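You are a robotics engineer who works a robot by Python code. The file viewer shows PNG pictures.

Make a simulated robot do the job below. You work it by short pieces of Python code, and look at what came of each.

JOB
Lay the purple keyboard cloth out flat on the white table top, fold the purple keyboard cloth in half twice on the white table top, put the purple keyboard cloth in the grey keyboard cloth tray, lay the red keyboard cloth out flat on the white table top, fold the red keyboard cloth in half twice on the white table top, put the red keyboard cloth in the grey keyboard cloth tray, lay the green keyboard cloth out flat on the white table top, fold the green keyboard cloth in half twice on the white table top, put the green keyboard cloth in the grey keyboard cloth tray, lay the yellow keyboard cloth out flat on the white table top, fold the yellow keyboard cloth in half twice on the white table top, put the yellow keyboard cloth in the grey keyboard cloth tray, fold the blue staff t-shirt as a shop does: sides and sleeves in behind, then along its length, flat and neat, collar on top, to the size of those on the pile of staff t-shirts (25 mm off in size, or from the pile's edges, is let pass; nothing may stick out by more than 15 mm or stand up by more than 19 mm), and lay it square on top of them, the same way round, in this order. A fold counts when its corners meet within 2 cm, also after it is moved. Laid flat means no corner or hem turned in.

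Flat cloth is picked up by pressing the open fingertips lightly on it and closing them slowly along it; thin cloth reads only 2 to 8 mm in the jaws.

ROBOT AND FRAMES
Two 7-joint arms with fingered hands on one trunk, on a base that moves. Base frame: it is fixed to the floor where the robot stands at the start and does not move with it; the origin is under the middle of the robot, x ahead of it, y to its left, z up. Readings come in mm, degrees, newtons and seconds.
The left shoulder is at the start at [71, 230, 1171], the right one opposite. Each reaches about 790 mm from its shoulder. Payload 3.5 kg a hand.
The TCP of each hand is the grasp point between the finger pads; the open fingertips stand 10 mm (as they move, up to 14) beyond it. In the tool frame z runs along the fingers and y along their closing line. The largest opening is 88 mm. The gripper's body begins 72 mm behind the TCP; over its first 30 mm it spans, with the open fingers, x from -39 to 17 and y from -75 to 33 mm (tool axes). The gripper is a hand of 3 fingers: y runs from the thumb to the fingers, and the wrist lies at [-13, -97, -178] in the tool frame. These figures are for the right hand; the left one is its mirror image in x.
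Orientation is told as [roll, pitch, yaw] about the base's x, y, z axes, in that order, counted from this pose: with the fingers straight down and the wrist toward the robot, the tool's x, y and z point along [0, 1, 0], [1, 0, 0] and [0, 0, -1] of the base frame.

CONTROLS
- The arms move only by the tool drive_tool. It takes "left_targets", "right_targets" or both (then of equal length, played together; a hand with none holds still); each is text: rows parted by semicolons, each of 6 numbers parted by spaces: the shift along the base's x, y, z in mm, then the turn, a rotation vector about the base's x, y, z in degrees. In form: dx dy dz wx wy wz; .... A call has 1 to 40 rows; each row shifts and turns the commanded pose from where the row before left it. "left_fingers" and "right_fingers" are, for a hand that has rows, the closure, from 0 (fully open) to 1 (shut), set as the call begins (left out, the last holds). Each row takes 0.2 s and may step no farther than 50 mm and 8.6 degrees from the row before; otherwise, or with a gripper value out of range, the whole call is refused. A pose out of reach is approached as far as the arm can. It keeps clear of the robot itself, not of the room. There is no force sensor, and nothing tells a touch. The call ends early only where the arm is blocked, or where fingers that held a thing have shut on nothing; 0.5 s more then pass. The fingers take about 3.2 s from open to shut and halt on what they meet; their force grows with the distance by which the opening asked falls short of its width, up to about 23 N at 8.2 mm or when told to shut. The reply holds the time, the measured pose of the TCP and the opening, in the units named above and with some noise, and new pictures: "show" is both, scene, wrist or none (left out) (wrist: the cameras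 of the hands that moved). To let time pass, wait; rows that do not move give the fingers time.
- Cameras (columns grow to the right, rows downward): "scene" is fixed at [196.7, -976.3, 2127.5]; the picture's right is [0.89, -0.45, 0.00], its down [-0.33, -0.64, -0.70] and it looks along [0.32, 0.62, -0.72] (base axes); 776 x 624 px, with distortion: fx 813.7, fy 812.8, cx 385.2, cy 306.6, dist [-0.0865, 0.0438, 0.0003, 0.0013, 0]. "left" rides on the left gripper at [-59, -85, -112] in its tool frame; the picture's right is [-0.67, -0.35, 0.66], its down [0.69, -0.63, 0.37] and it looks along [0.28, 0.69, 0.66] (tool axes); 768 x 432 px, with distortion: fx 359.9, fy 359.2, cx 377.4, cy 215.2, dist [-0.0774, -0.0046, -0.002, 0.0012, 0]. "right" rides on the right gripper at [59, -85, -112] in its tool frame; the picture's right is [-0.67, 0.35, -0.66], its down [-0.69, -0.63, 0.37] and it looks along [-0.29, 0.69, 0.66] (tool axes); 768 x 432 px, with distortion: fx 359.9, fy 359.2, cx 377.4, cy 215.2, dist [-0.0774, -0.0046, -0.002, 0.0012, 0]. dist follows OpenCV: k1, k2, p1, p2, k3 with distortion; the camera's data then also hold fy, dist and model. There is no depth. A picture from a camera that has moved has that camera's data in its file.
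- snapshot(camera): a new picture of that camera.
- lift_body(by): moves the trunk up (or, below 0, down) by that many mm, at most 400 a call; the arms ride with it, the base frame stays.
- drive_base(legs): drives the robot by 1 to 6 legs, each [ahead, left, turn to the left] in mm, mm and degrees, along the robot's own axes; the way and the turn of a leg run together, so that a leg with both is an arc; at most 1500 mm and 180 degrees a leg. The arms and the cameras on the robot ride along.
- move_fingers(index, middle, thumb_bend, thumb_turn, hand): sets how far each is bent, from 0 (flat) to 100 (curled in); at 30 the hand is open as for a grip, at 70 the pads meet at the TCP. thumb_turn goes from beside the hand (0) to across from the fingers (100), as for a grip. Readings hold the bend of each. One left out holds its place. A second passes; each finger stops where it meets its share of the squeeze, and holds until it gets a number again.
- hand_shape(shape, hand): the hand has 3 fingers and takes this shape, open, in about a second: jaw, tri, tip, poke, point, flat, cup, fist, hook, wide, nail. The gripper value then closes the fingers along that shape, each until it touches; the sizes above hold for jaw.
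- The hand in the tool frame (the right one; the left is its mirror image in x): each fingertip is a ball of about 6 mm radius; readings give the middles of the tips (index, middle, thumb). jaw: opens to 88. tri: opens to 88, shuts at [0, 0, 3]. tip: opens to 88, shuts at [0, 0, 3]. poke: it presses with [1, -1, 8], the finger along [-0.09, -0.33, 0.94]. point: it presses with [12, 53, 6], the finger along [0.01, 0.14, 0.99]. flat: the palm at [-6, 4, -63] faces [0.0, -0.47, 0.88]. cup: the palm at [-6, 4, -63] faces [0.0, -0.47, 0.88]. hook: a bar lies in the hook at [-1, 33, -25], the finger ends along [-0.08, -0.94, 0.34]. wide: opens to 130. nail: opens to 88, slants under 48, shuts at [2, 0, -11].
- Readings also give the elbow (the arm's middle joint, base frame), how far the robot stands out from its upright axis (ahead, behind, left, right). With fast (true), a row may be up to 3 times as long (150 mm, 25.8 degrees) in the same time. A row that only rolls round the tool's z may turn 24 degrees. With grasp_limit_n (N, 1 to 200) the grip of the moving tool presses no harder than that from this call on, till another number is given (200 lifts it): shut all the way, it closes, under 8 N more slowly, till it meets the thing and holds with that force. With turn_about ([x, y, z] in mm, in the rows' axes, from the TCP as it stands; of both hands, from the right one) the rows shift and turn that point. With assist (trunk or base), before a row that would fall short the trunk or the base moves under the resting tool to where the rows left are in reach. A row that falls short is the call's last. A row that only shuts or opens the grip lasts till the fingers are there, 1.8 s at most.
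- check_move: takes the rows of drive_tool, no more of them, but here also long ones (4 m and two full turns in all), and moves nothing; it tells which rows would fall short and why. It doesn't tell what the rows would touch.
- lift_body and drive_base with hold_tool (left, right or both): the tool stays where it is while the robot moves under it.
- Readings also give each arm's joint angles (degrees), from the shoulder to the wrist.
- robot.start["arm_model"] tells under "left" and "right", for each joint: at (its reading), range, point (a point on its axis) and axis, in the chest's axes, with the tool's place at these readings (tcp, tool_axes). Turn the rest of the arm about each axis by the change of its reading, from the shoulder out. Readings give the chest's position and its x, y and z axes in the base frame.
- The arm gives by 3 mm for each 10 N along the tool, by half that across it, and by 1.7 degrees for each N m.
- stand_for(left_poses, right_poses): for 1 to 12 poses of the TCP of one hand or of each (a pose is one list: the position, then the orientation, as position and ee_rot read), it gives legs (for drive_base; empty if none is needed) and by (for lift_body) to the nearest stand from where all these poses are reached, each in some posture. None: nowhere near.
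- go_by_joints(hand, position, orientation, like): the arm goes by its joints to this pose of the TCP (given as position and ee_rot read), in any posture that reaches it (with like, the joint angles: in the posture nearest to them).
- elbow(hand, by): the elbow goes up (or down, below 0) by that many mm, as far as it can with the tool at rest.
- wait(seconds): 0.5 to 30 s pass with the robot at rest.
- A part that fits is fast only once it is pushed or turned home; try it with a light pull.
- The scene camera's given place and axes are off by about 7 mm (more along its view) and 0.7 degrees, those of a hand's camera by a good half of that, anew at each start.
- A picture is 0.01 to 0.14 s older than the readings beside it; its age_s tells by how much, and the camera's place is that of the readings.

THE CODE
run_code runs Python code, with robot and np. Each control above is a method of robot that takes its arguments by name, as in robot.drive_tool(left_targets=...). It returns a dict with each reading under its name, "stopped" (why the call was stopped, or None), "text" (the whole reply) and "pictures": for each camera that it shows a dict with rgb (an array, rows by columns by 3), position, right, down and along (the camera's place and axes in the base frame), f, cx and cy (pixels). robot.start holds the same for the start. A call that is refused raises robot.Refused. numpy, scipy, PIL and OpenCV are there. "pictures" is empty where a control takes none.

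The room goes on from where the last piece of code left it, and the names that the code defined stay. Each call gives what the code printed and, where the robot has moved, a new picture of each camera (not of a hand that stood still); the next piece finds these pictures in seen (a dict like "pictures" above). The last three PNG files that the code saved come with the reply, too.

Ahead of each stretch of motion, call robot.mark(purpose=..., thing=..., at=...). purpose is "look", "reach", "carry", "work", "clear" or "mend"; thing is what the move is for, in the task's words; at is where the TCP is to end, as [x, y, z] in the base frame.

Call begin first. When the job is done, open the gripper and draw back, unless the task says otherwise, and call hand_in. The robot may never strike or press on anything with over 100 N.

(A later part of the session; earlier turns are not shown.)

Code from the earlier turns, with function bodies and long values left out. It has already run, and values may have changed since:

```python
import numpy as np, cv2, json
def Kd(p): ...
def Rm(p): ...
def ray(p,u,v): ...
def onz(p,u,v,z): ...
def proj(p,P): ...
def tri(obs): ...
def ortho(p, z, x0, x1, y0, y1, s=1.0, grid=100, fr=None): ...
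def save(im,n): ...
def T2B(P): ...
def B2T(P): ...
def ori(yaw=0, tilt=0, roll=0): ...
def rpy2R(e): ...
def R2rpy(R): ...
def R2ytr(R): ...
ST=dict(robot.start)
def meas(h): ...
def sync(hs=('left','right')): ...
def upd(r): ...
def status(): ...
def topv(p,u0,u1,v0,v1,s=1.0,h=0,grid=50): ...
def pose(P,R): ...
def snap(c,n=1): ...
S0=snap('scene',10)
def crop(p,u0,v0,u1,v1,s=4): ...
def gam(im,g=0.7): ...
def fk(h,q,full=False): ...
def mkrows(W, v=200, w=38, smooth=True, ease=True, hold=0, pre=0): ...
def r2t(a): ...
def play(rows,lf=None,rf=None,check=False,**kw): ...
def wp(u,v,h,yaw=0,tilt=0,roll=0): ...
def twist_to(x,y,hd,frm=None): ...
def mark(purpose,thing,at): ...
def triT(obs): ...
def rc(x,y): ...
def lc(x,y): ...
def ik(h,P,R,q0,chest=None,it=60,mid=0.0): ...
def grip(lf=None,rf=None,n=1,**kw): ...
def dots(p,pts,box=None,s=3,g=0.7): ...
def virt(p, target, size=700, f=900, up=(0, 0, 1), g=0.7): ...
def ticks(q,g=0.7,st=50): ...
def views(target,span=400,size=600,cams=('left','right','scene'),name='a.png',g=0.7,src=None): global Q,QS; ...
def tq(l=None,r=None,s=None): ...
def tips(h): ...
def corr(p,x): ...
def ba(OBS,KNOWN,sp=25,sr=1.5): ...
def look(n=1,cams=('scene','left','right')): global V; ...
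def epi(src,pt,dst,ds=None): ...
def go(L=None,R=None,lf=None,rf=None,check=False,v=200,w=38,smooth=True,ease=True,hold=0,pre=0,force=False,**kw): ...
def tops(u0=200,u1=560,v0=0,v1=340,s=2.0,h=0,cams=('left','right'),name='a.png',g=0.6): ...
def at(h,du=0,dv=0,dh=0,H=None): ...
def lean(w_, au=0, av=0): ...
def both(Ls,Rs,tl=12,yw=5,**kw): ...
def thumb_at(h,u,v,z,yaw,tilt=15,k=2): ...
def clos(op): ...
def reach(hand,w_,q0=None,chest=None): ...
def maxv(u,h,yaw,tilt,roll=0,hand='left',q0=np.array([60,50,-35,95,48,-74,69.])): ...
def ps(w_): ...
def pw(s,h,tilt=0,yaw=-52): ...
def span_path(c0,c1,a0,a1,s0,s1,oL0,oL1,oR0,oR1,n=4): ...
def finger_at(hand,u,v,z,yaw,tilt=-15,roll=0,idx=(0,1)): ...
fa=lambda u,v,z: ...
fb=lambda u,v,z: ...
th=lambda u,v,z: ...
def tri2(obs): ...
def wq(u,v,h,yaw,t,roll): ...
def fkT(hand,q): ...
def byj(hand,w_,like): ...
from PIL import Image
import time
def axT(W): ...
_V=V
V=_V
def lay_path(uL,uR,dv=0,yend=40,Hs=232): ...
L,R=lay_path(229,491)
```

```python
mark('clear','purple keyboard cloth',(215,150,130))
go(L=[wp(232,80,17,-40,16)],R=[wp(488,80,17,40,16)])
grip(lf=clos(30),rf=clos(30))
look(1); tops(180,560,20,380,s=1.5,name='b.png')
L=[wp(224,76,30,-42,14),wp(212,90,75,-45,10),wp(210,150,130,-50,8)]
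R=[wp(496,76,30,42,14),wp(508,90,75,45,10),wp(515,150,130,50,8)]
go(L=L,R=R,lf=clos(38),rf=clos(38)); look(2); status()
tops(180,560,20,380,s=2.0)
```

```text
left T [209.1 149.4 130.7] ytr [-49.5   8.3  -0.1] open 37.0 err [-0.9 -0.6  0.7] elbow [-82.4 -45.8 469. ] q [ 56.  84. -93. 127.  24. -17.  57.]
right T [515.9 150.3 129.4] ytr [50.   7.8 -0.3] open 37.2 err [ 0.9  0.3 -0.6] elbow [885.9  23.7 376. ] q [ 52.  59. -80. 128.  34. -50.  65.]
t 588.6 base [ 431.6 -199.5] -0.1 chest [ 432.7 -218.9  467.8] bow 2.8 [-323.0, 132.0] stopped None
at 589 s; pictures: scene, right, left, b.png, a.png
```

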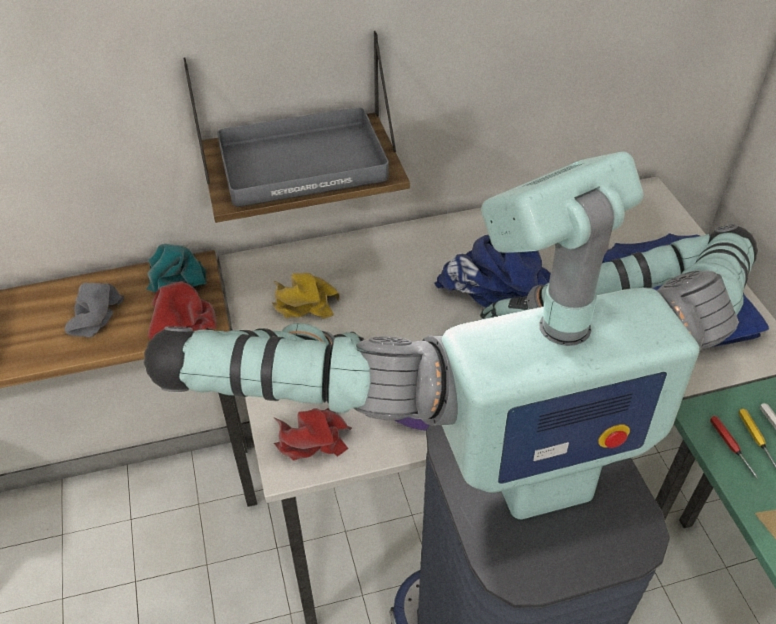

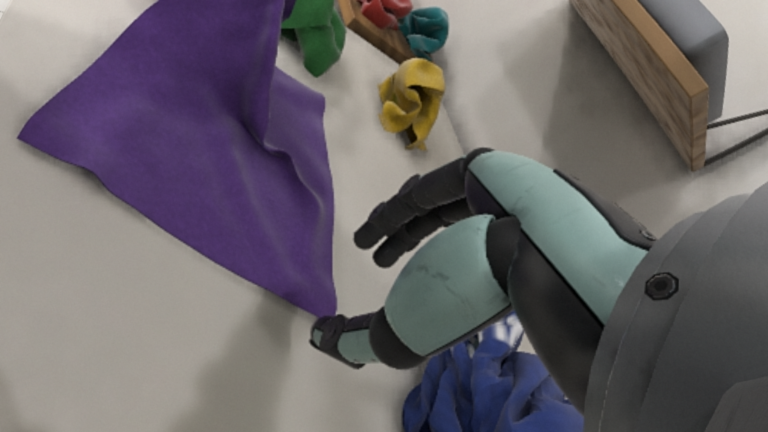

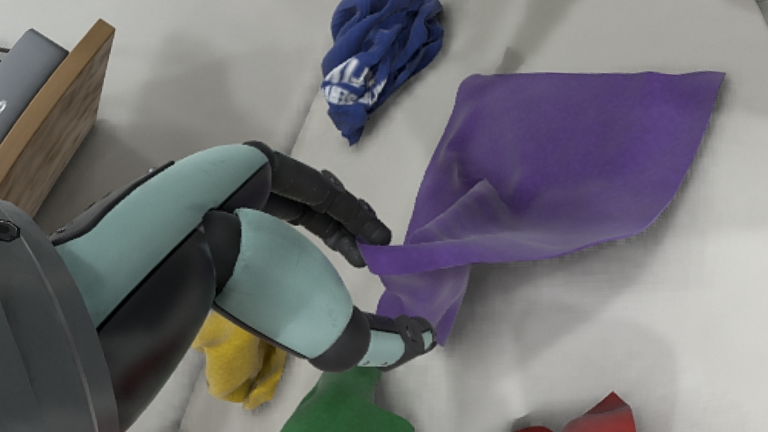

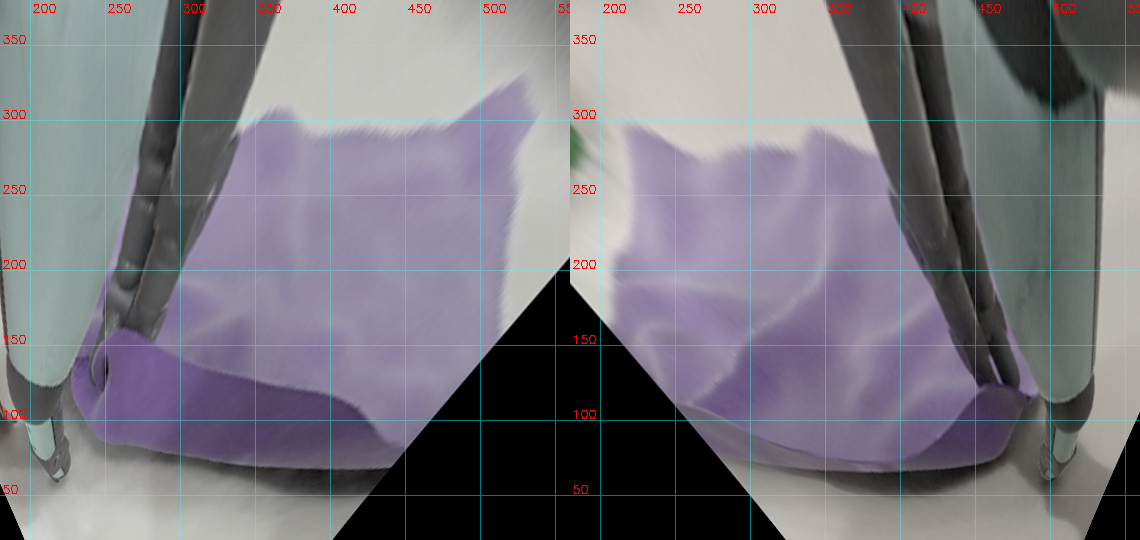

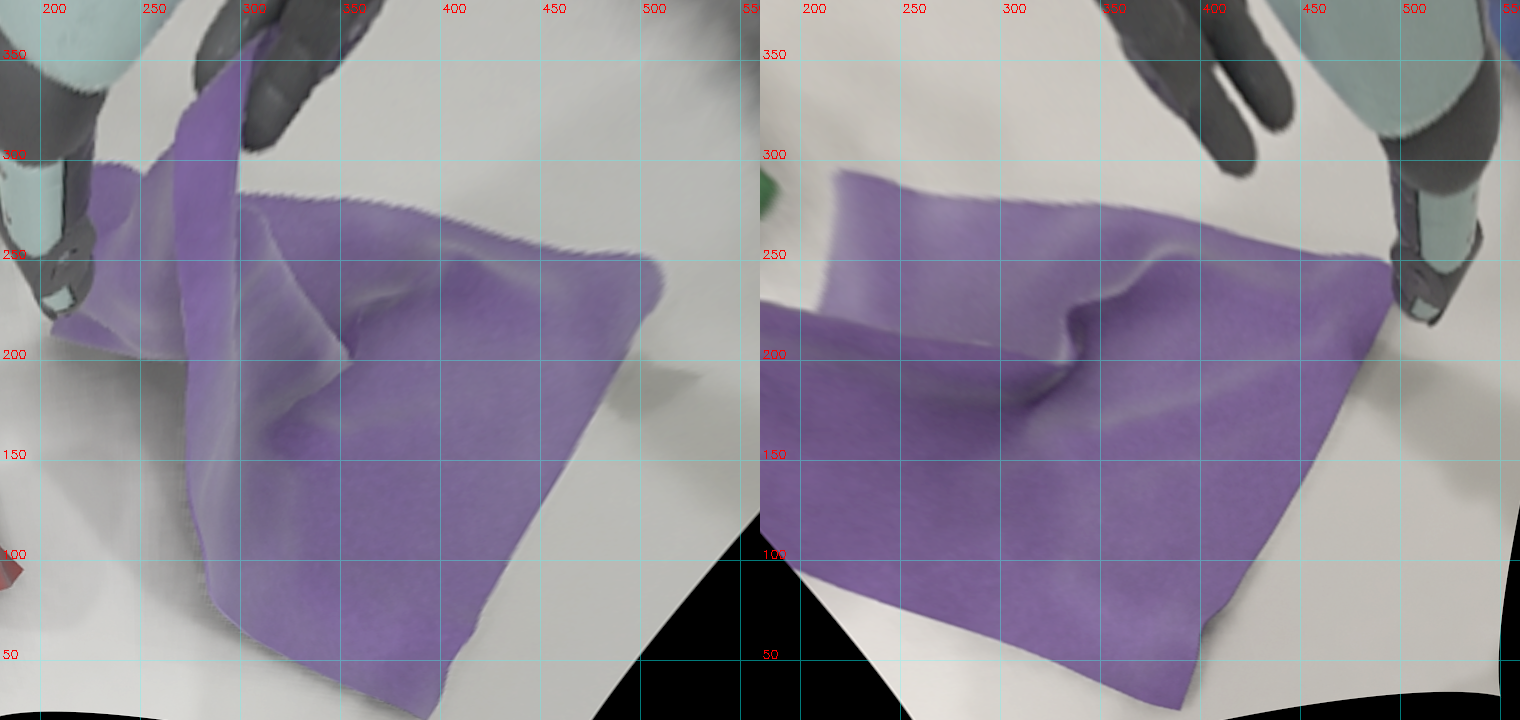

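```python
mark('mend','purple keyboard cloth',(429,147,10))
R=[wp(460,150,70,5,3),wp(429,147,25,-28,0),wp(429,147,10,-28,0)]
L=[wp(208,125,105,-50,8),wp(208,105,85,-50,8),wp(208,100,80,-50,8)]
if go(L=L,R=R,check=True,w=42):
    go(L=L,R=R,rf=0.05,w=42,v=150)
    L=[wp(212,70,50,-50,8),wp(220,42,24,-50,8)]
    R=[wp(465,163,10,-14,0),wp(498,180,10,0,0)]
    go(L=L,R=R,v=80); look(2); status()
    tops(160,560,-10,350,s=2.0)
```

```text
11 rows: every row is in reach
left T [218.8  42.1  24.6] ytr [-49.5   8.3   0. ] open 37.1 err [-1.2  0.1  0.6] elbow [ -86.4 -124.3  364. ] q [ 15.  74. -72. 124.  -7. -22.  64.]
right T [497.8 180.4  10.1] ytr [-0.4  0.3 -0.4] open 79.3 err [-0.2  0.4  0.1] elbow [779.6  -0.6 244. ] q [ 35.  29. -72. 103.  29. -92. 111.]
t 593.5 base [ 431.6 -199.5] -0.1 chest [ 432.2 -220.1  468.2] bow 2.8 [-323.0, 132.0] stopped None
at 594 s; pictures: scene, right, left, a.png
```

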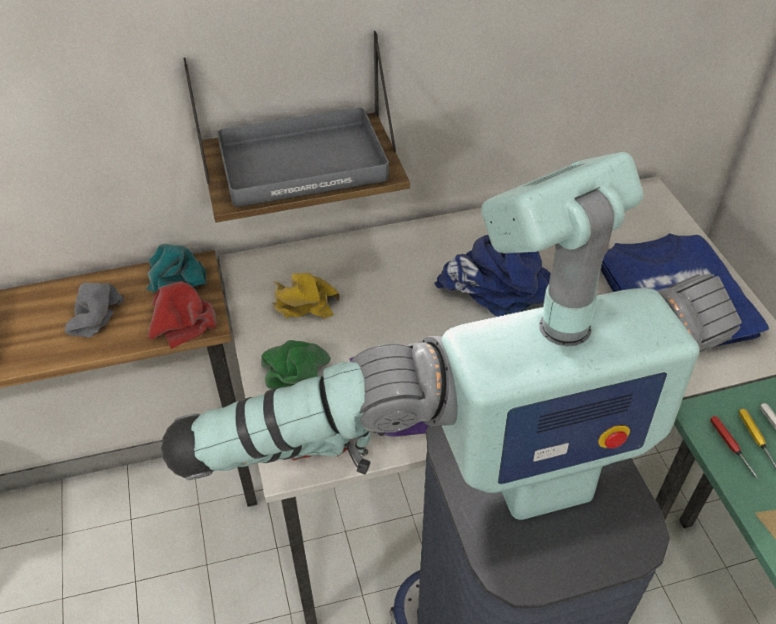

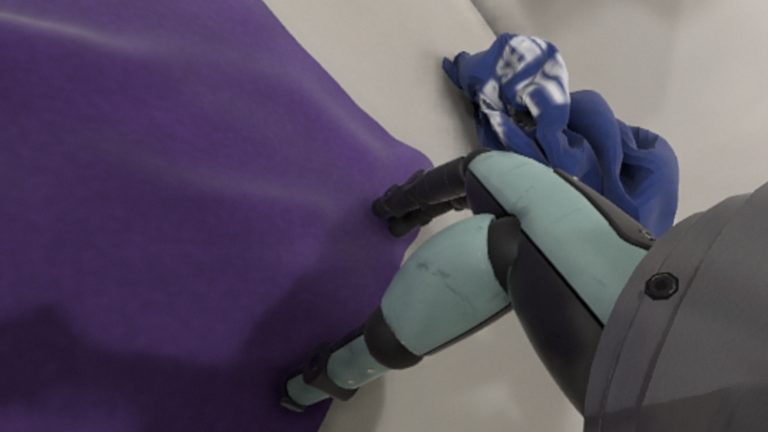

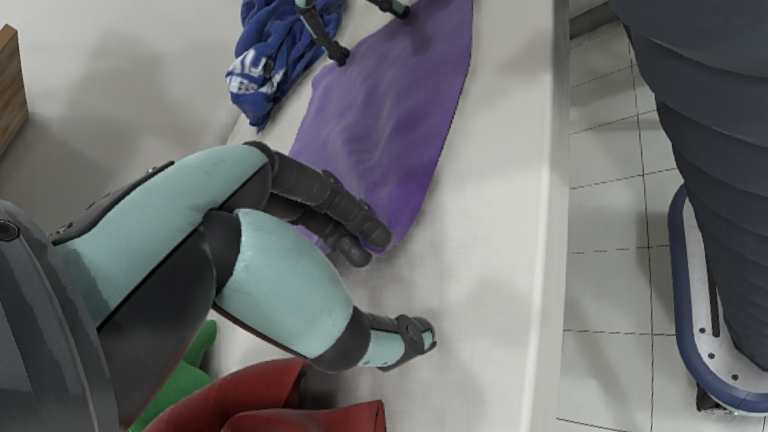

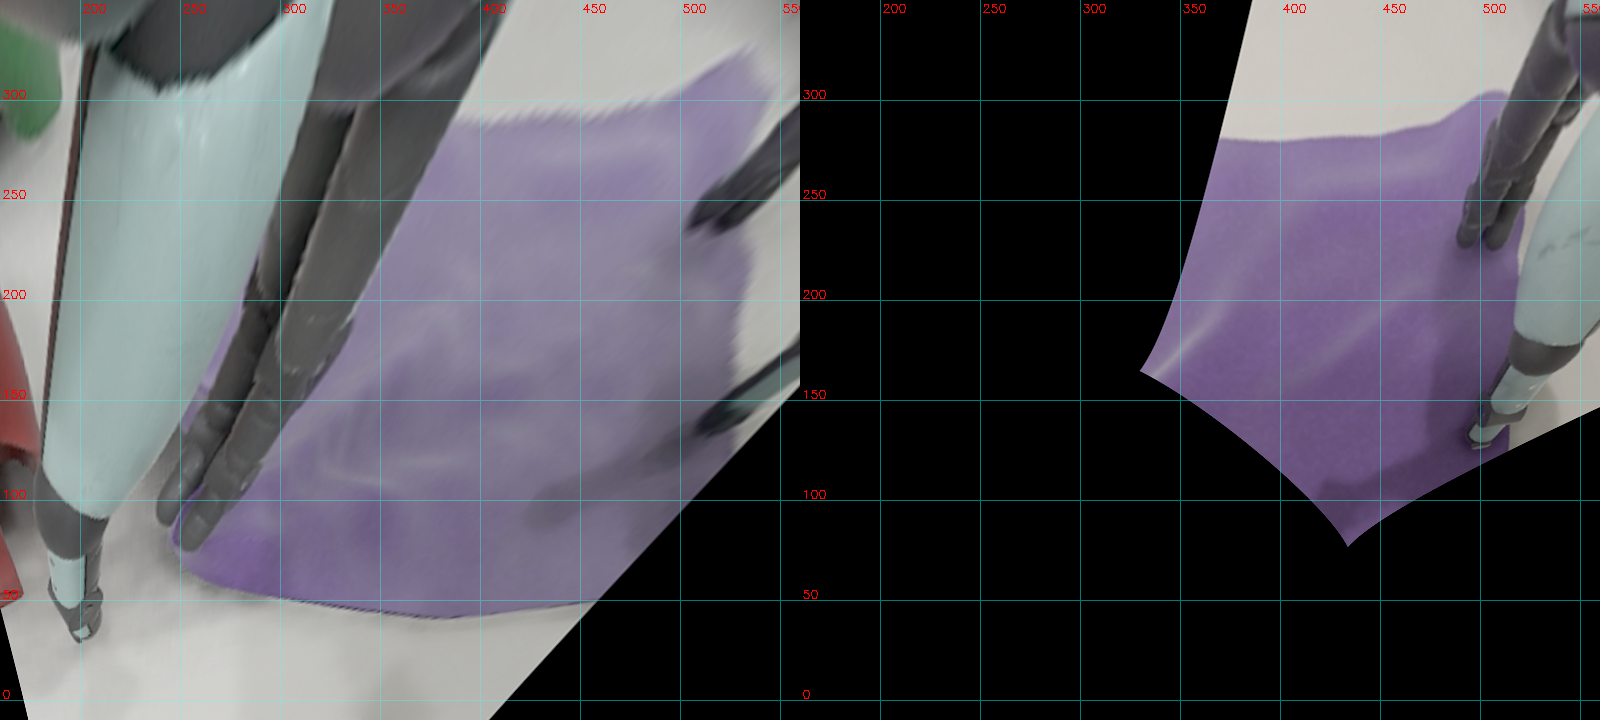

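```python
look(4)
im=V['left']['rgb'][170:300,280:450]
im=(255*(np.asarray(im,float)/255)**0.5).astype(np.uint8)
Image.fromarray(im).resize((1190,910),Image.BICUBIC).save('b.png')
print(ST['text'] if 'text' in ST else ST)
```

```text
time: 593.5
left_position: [579.8, -159.5, 804.6]
left_ee_rot: [0.0, -8.3, 28.7]
left_opening: 37.1
left_shape: jaw
left_bend: [52.0, 53.0, 55.0, 100.0]
left_fingertips: [[-4.4, 25.3, 3.3], [9.2, 25.4, 2.5], [-0.4, -25.1, 2.9]]
left_joint angles: [14.6, 74.1, -72.5, 124.5, -7.0, -21.9, 64.4]
left_elbow: [247.0, -260.0, 1144.0]
right_position: [881.2, -81.2, 790.1]
right_ee_rot: [-0.4, -0.3, 77.8]
right_opening: 79.3
right_shape: jaw
right_bend: [32.0, 33.0, 34.0, 97.0]
right_fingertips: [[5.5, 47.8, 2.9], [-8.7, 46.9, 3.0], [-0.6, -49.4, 2.3]]
right_joint angles: [35.2, 29.4, -72.3, 102.8, 29.3, -92.3, 111.0]
right_elbow: [1120.0, -316.0, 1024.0]
left joints allow a turn about the tool's z of: [240.0, -130.0]
right joints allow a turn about the tool's z of: [70.0, -260.0]
trunk travel left (down, up): [-323.0, 132.0]
robot x, y, heading: [738.7, -439.5, 78.1]
stands out: [450.0, 260.0, 590.0, 400.0]
chest position: [735.1, -459.8, 1248.2]
chest axes: [[0.2059, 0.9774, -0.0482], [-0.9785, 0.2061, -0.0009], [0.0091, 0.0474, 0.9988]]
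at 594 s; pictures: b.png
```

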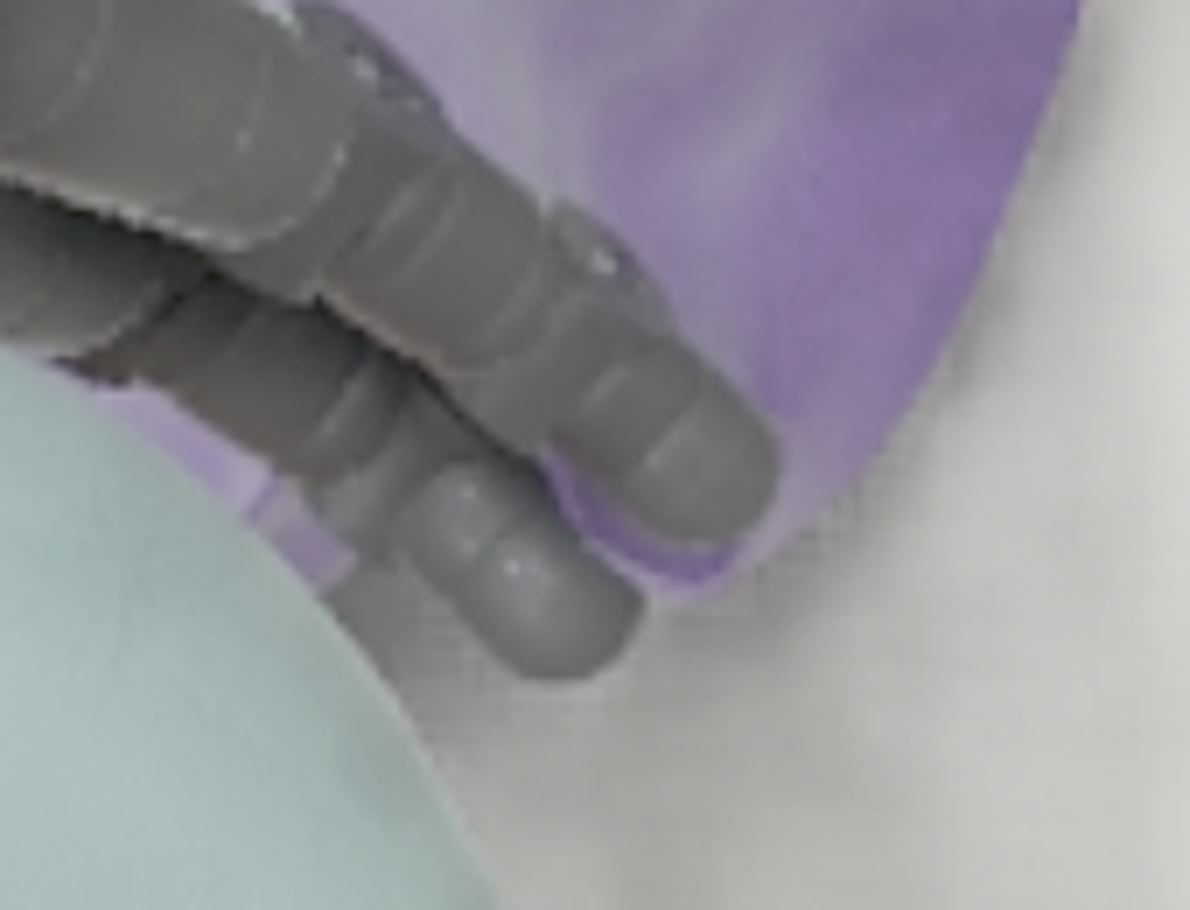

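```python
r=robot.move_fingers(middle=68,hand='left'); upd(r); look(2)
im=V['left']['rgb'][130:360,240:520]
Image.fromarray((255*(np.asarray(im,float)/255)**0.5).astype(np.uint8)).resize((840,690),Image.BICUBIC).save('b.png')
go(L=[wp(204,32,26,-50,8),wp(202,34,55,-50,8)],v=80); look(2); status()
tops(160,560,-10,350,s=2.0)
```

```text
left T [200.6  33.6  55.1] ytr [-49.5   8.3  -0.1] open 36.0 err [-1.4 -0.4  0.1] elbow [ -99.3 -136.2  400. ] q [ 12.  81. -70. 130.  -7. -20.  65.]
right T [498.3 180.3   9.8] ytr [-0.4  0.3 -0.4] open 79.5 err [ 0.3  0.3 -0.2] elbow [779.6  -0.6 244. ] q [ 35.  30. -72. 103.  29. -92. 111.]
t 596.3 base [ 431.6 -199.5] -0.1 chest [ 431.9 -220.1  468.2] bow 2.8 [-323.0, 132.0] stopped None
at 596 s; pictures: scene, left, b.png, a.png
```

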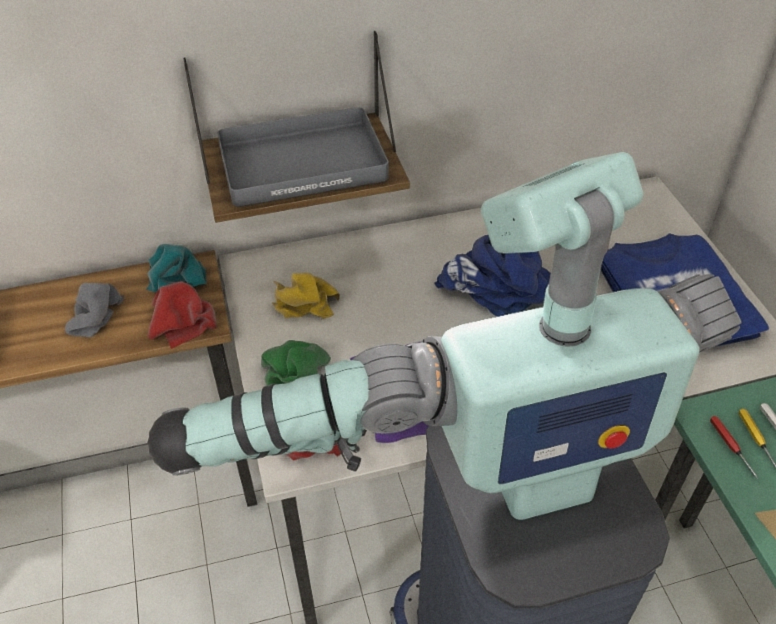

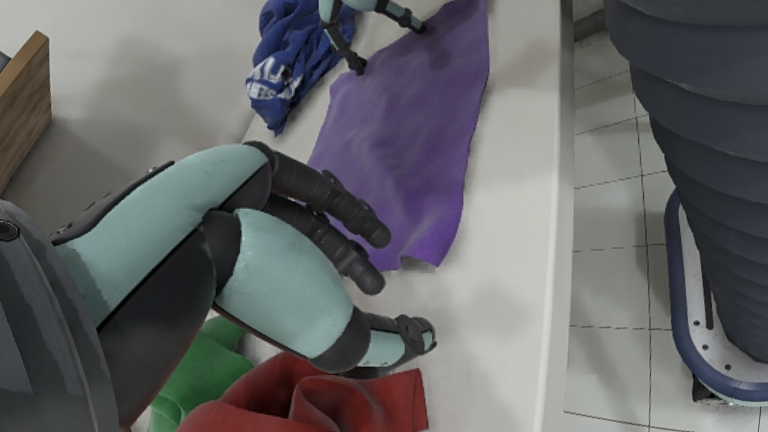

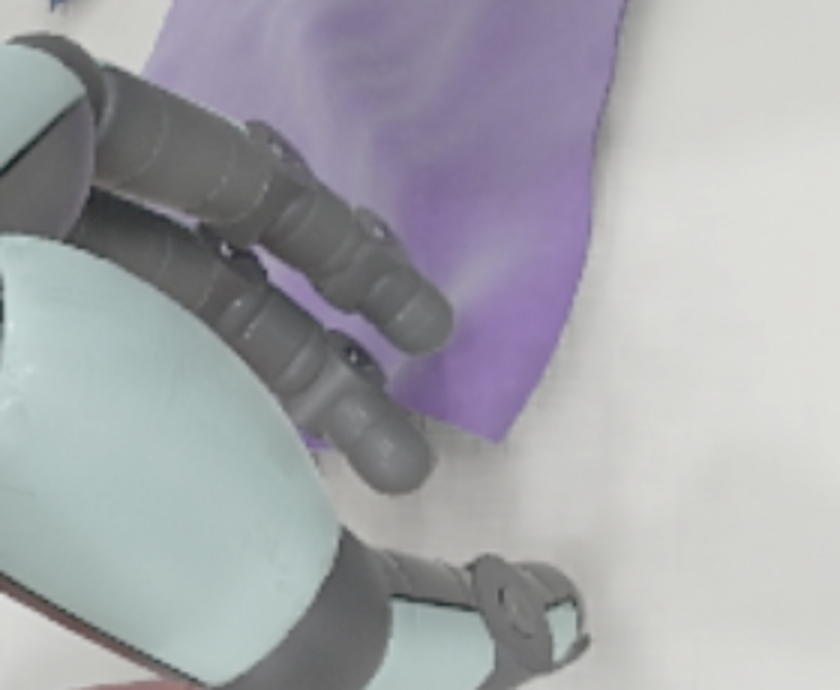

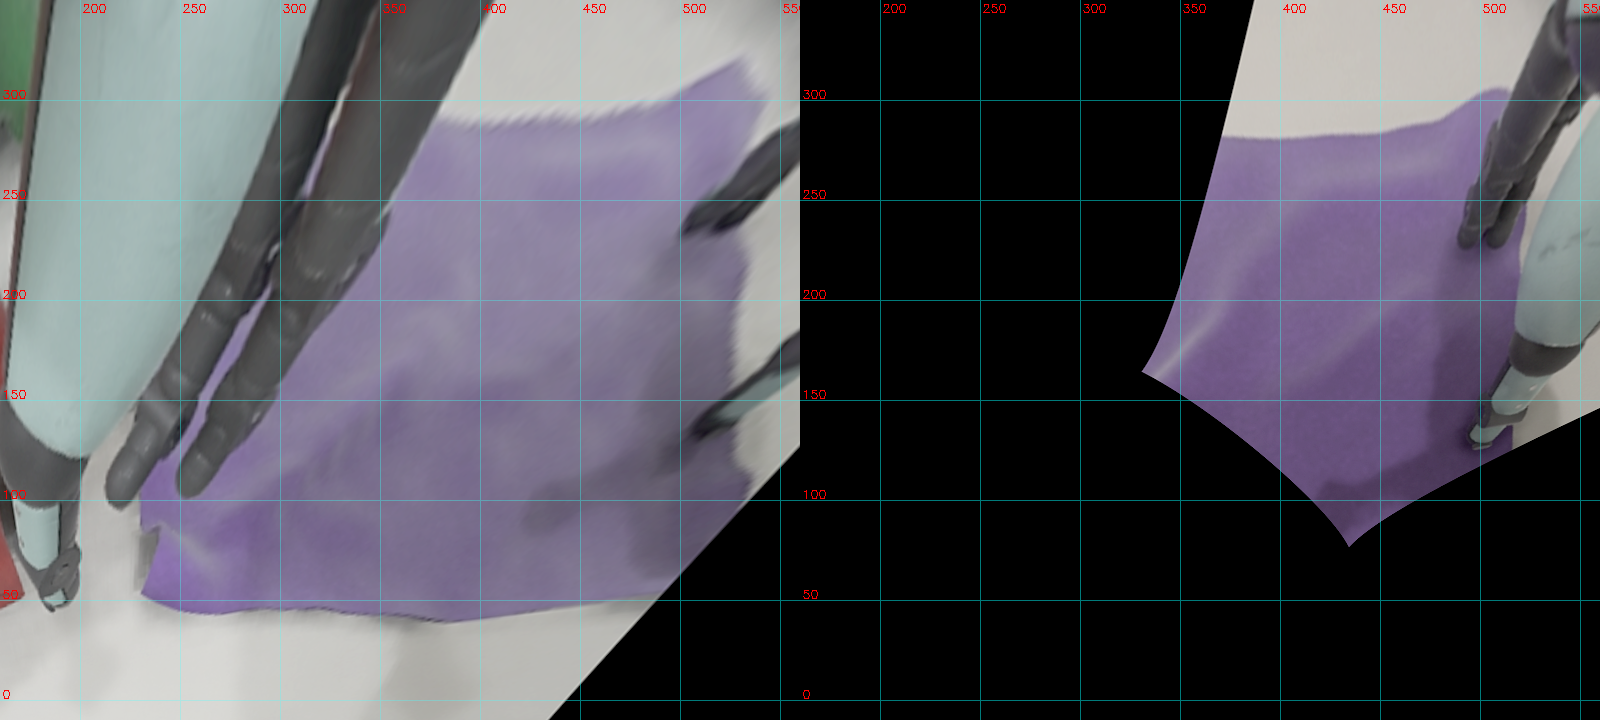

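```python
mark('reach','purple keyboard cloth',(225,150,140))
L=[wp(205,80,100,-50,8),wp(215,140,140,-50,8)]
R=[wp(500,178,45,5,2),wp(530,140,140,50,8)]
go(L=L,R=R,lf=clos(38),rf=clos(38),w=45); time.sleep(.5); look(3); status()
tops(180,560,0,340,s=2.0)
```

```text
left T [214.  140.2 140.6] ytr [-49.5   8.3  -0.1] open 37.1 err [-1.   0.2  0.6] elbow [-85.1 -52.5 472. ] q [ 55.  86. -91. 130.  26. -19.  56.]
right T [530.5 140.5 139.8] ytr [50.1  7.9 -0.4] open 38.1 err [ 0.5  0.5 -0.2] elbow [899.7  16.3 390. ] q [ 52.  63. -81. 132.  34. -49.  66.]
t 598.3 base [ 431.6 -199.5] -0.1 chest [ 432.8 -219.   466.8] bow 2.9 [-323.0, 132.0] stopped None
at 598 s; pictures: scene, right, left, a.png
```

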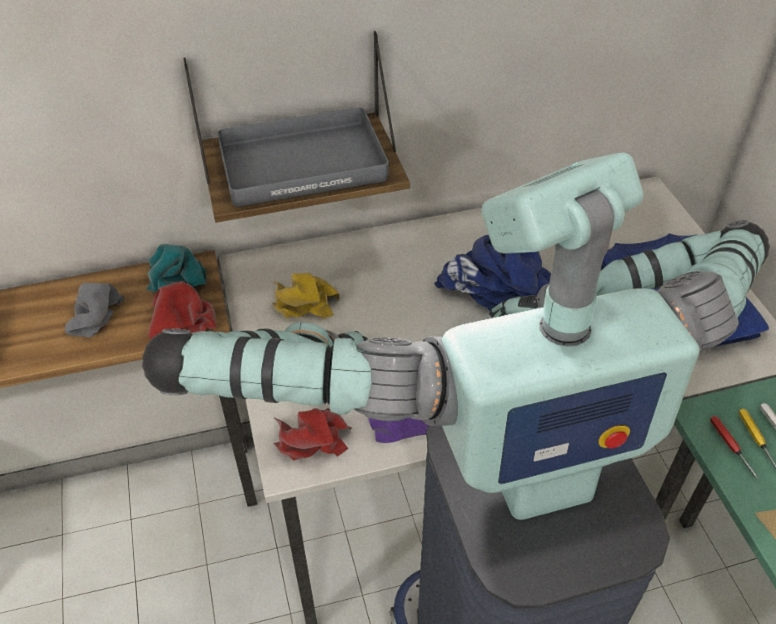

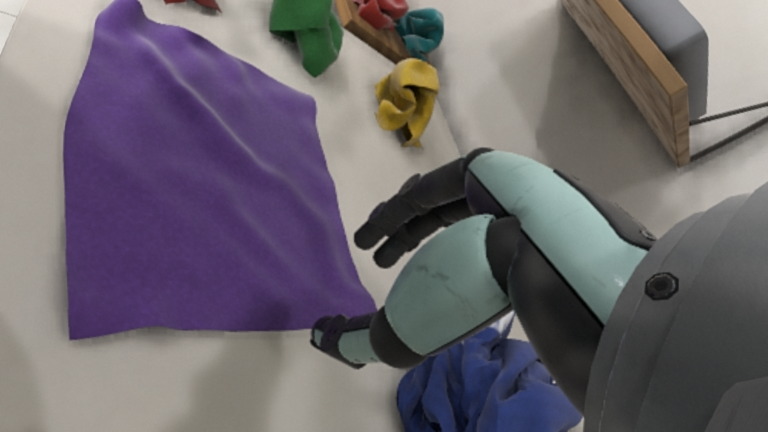

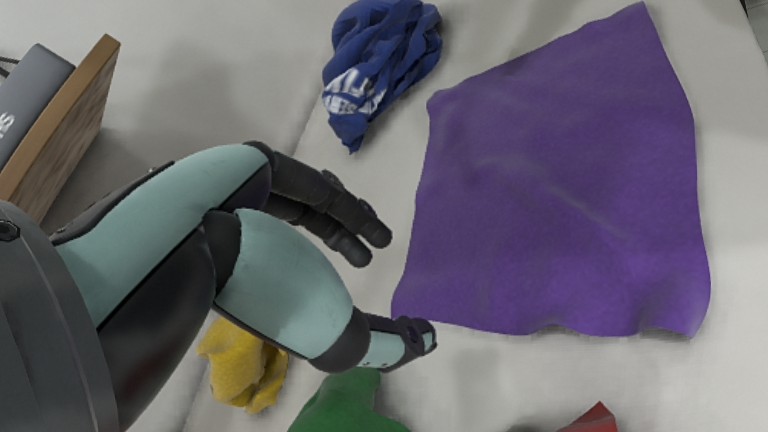

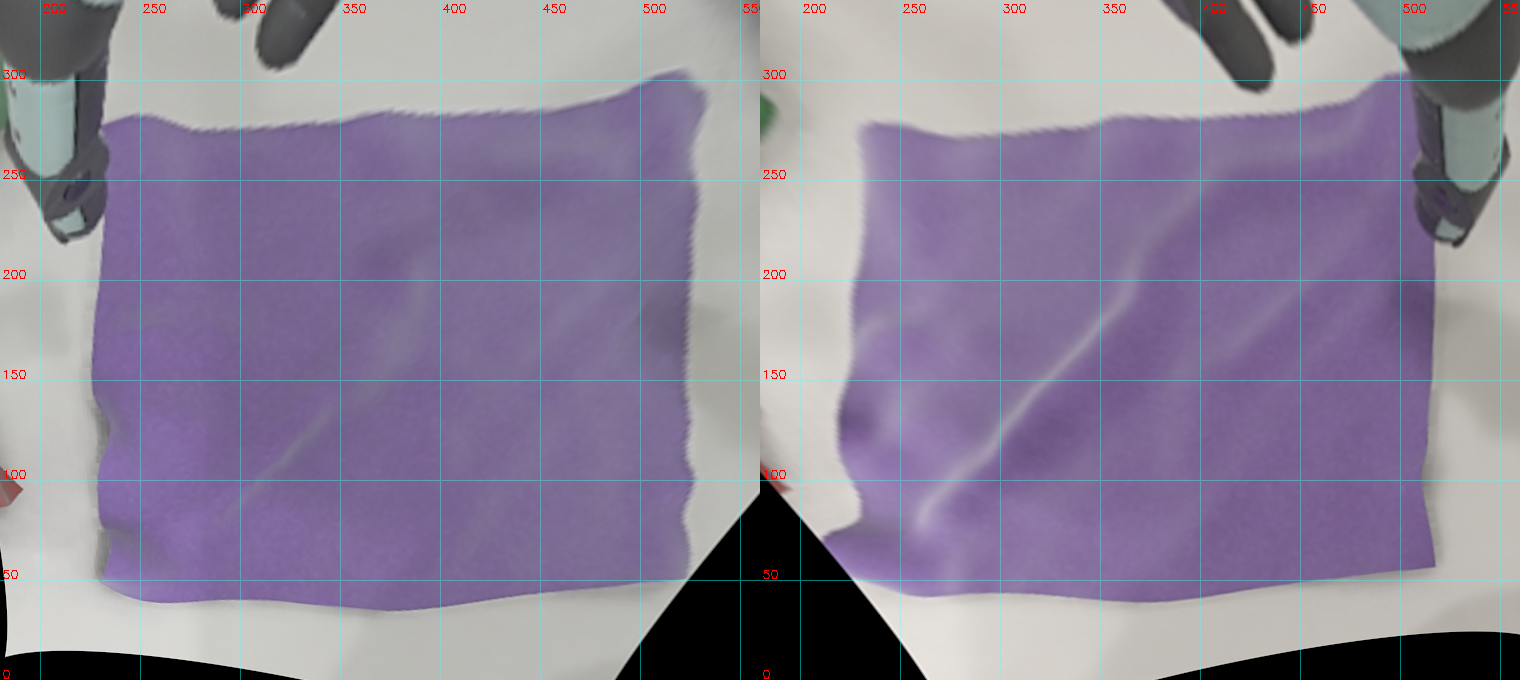

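```python
look(6)
views((515,290,3),90,size=600,g=0.5)
```

```text
at 598 s; pictures: a.png
```

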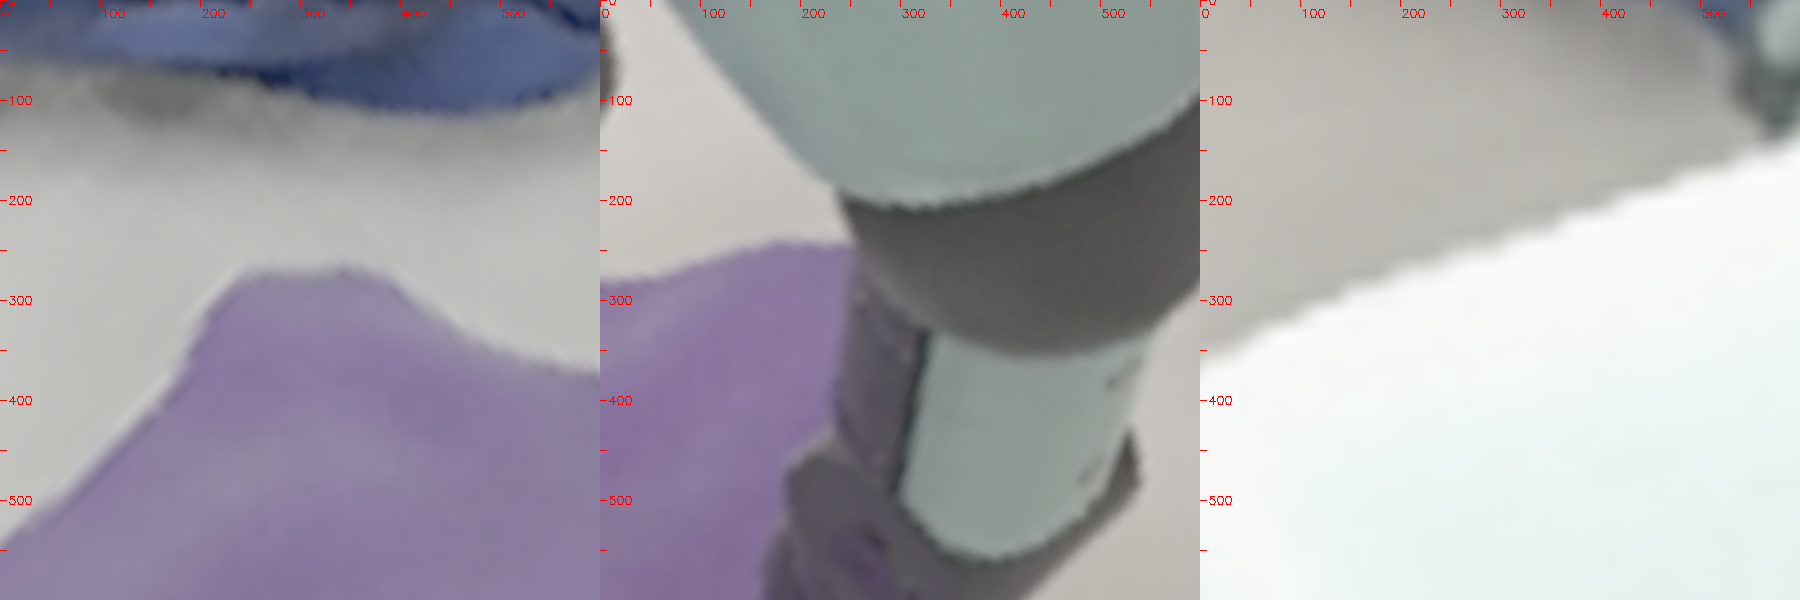

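```python
def pinch2(pL,pR,yL,yR,h=9.2,op=38,pre=None):
    L=[wp(pL[0],pL[1],60,yL,1.5),wp(pL[0],pL[1],22,yL,1.5),wp(pL[0],pL[1],h,yL,1.5)]
    R=[wp(pR[0],pR[1],60,yR,1.5),wp(pR[0],pR[1],22,yR,1.5),wp(pR[0],pR[1],h,yR,1.5)]
    go(L=L,R=R,lf=clos(op),rf=clos(op),w=42,v=160)
    grip(lf=1.0,rf=1.0)
mark('work','first fold of the purple keyboard cloth',(249,157,9))
pinch2((249,158),(495,174),3.5,3.5)
go(L=[wp(250,152,45,2,0)],R=[wp(496,162,45,2,0)],v=80); look(2); status()
views((372,160,30),380,size=700,cams=('left','right'))
```

```text
left T [249.  152.1  45.4] ytr [ 2.4  0.2 -0.2] open 0.0 err [-1.   0.1  0.4] elbow [-21.3 -30.  310. ] q [ 33.  54. -74. 122.  30. -87. 115.]
right T [496.7 161.9  44.4] ytr [ 2.  -0.1 -0.2] open 0.0 err [ 0.7 -0.1 -0.6] elbow [793.1   8.4 257. ] q [ 38.  33. -74. 112.  35. -99. 114.]
t 604.7 base [ 431.6 -199.5] -0.1 chest [ 432.7 -218.9  467.9] bow 2.8 [-323.0, 132.0] stopped None
at 605 s; pictures: scene, right, left, a.png
```

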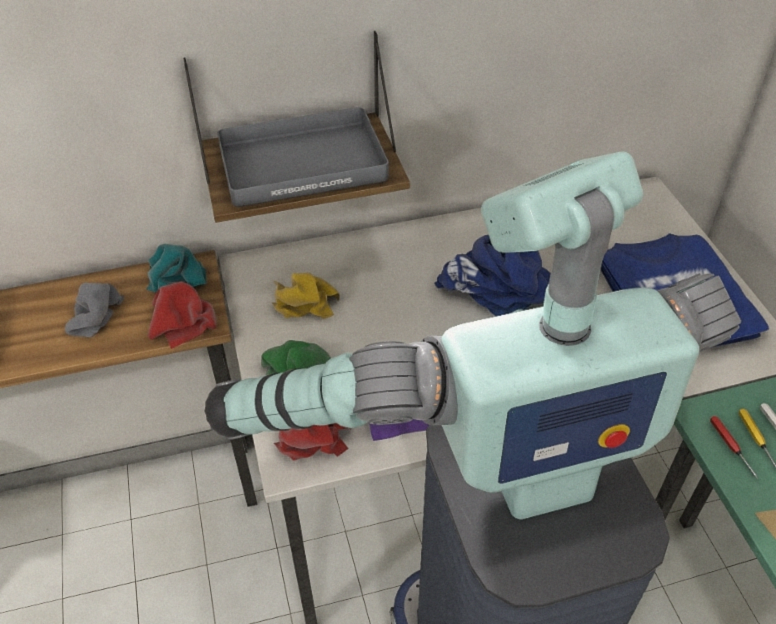

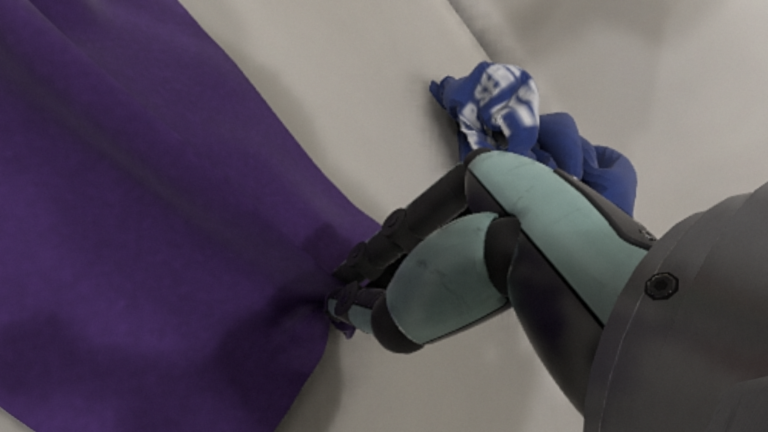

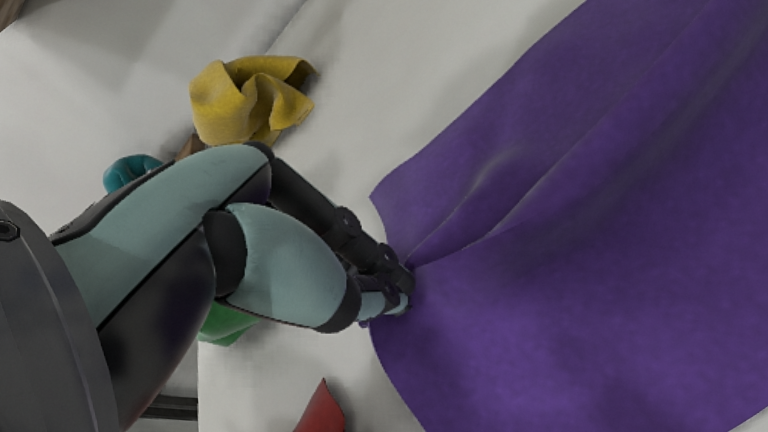

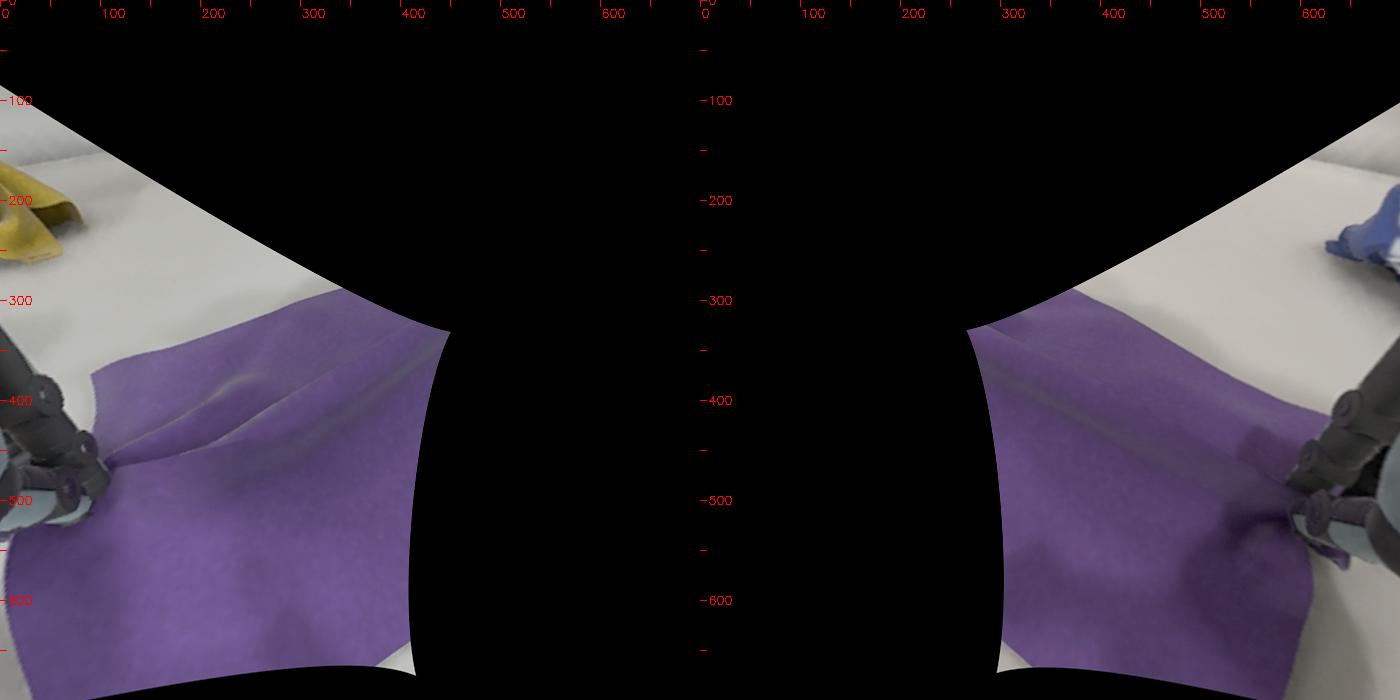

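```python
go(L=[wp(249,125,100,0,-3),wp(248,100,146,0,-5)],R=[wp(496,128,100,0,-3),wp(497,100,146,0,-5)],v=120); time.sleep(0.8); look(2); status()
views((372,100,80),380,size=600)
```

```text
left T [246.8  98.8 146.9] ytr [ 0.3 -5.1 -0. ] open 0.0 err [-1.2 -1.2  0.9] elbow [-31.7 -78.1 291. ] q [  20.   54.  -47.  144.   56. -114.  108.]
right T [497.9 100.  146. ] ytr [-0.  -4.9 -0.1] open 0.0 err [0.9 0.  0. ] elbow [781.2  -8.4 239. ] q [  32.   29.  -61.  134.   63. -140.  130.]
t 606.4 base [ 431.6 -199.5] -0.1 chest [ 432.4 -220.8  468.5] bow 2.7 [-323.0, 132.0] stopped None
at 608 s; pictures: scene, right, left, a.png
```

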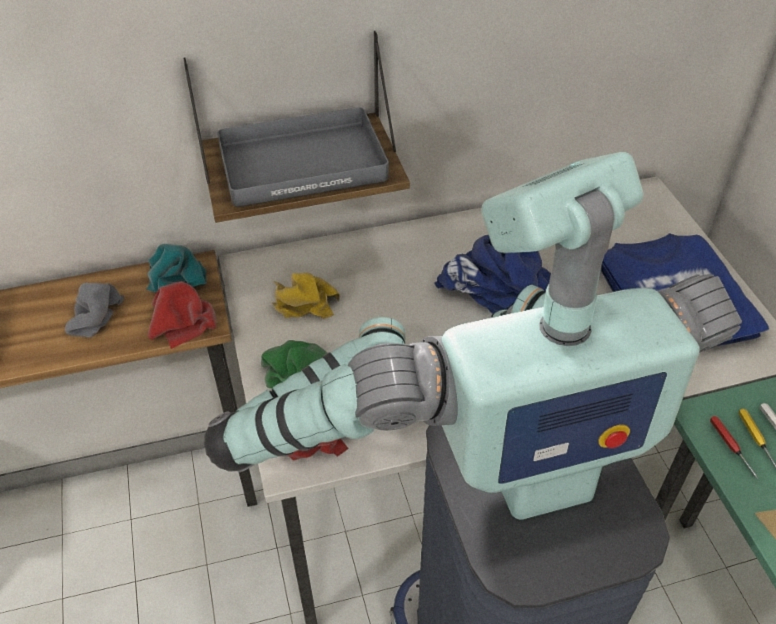

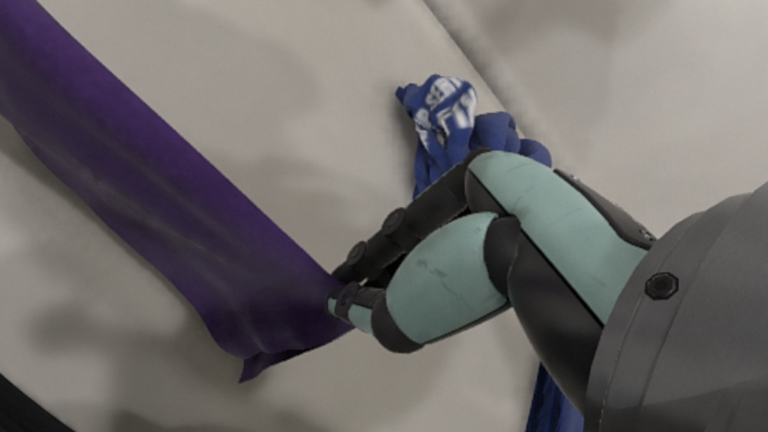

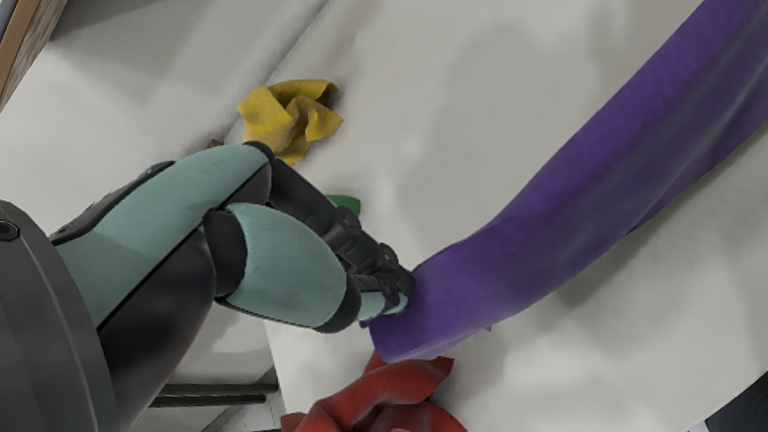

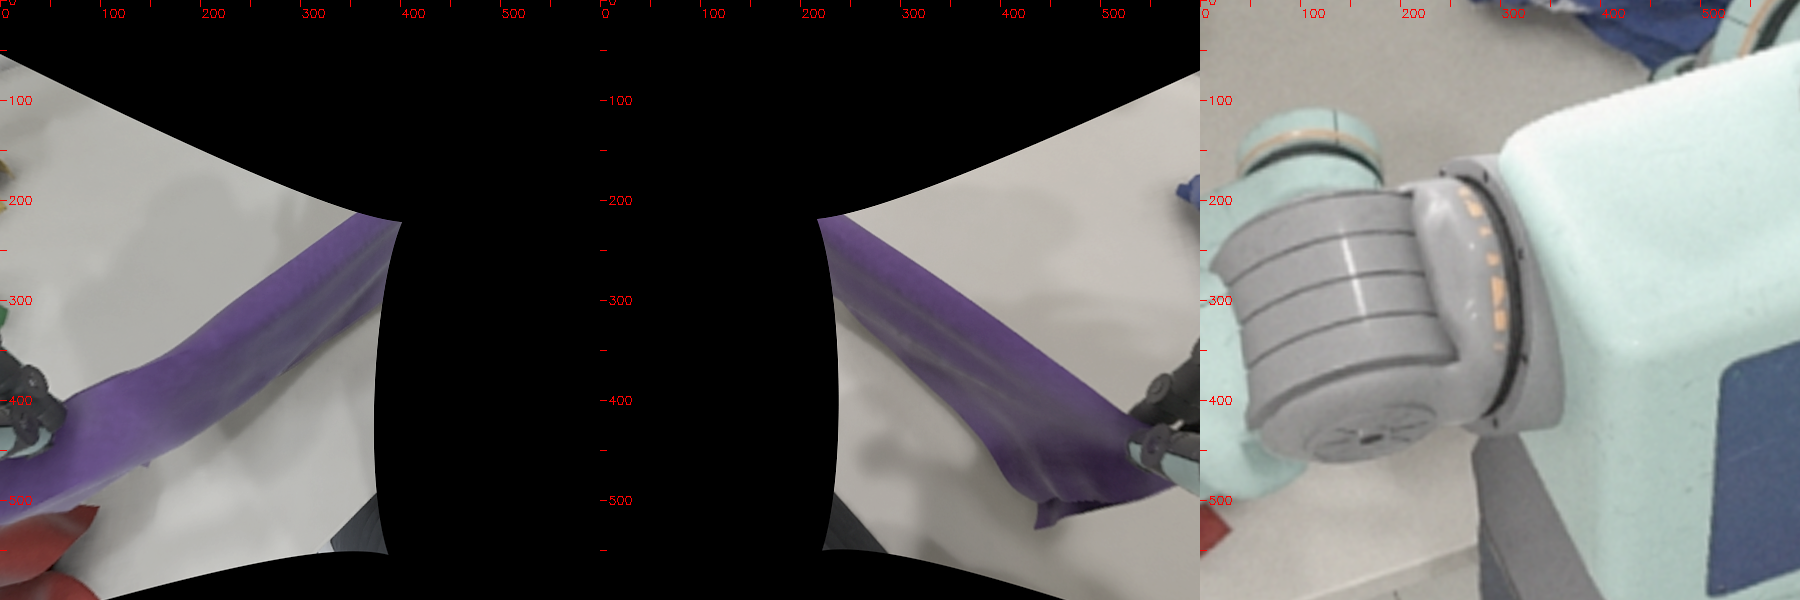

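```python
def lay1(uL,uR,dv=12):
    prof=[(104,130,-7),(132,110,-10),(175,72,-18),(212,40,-26),(232,24,-30)]
    go(L=[wp(uL,v+dv,h,0,t) for v,h,t in prof],R=[wp(uR,v+dv,h,0,t) for v,h,t in prof],v=110)
lay1(248,497)
look(1); tops(180,560,60,320,s=2.0,name='b.png')
mark('clear','purple keyboard cloth',(248,270,70))
grip(lf=clos(26),rf=clos(26))
go(L=[wp(248,262,34,0,-30),wp(246,272,60,0,-24)],R=[wp(497,262,34,0,-30),wp(499,272,60,0,-24)],v=100); look(2); status()
tops(180,560,60,320,s=2.0)
```

```text
left T [244.6 271.6  60.4] ytr [  0.3 -24.2  -0.1] open 25.4 err [-1.4 -0.4  0.4] elbow [ 51.6  31.2 293. ] q [ 42.  38. -48.  86.  73. -94.  73.]
right T [499.9 272.1  59.4] ytr [ -0.1 -24.2  -0.4] open 26.5 err [ 0.9  0.1 -0.6] elbow [727.1  65.1 287. ] q [ 49.  22. -54.  77.  69. -98.  84.]
t 613.6 base [ 431.6 -199.5] -0.1 chest [ 432.7 -217.9  468. ] bow 2.9 [-323.0, 132.0] stopped None
at 614 s; pictures: scene, right, left, b.png, a.png
```

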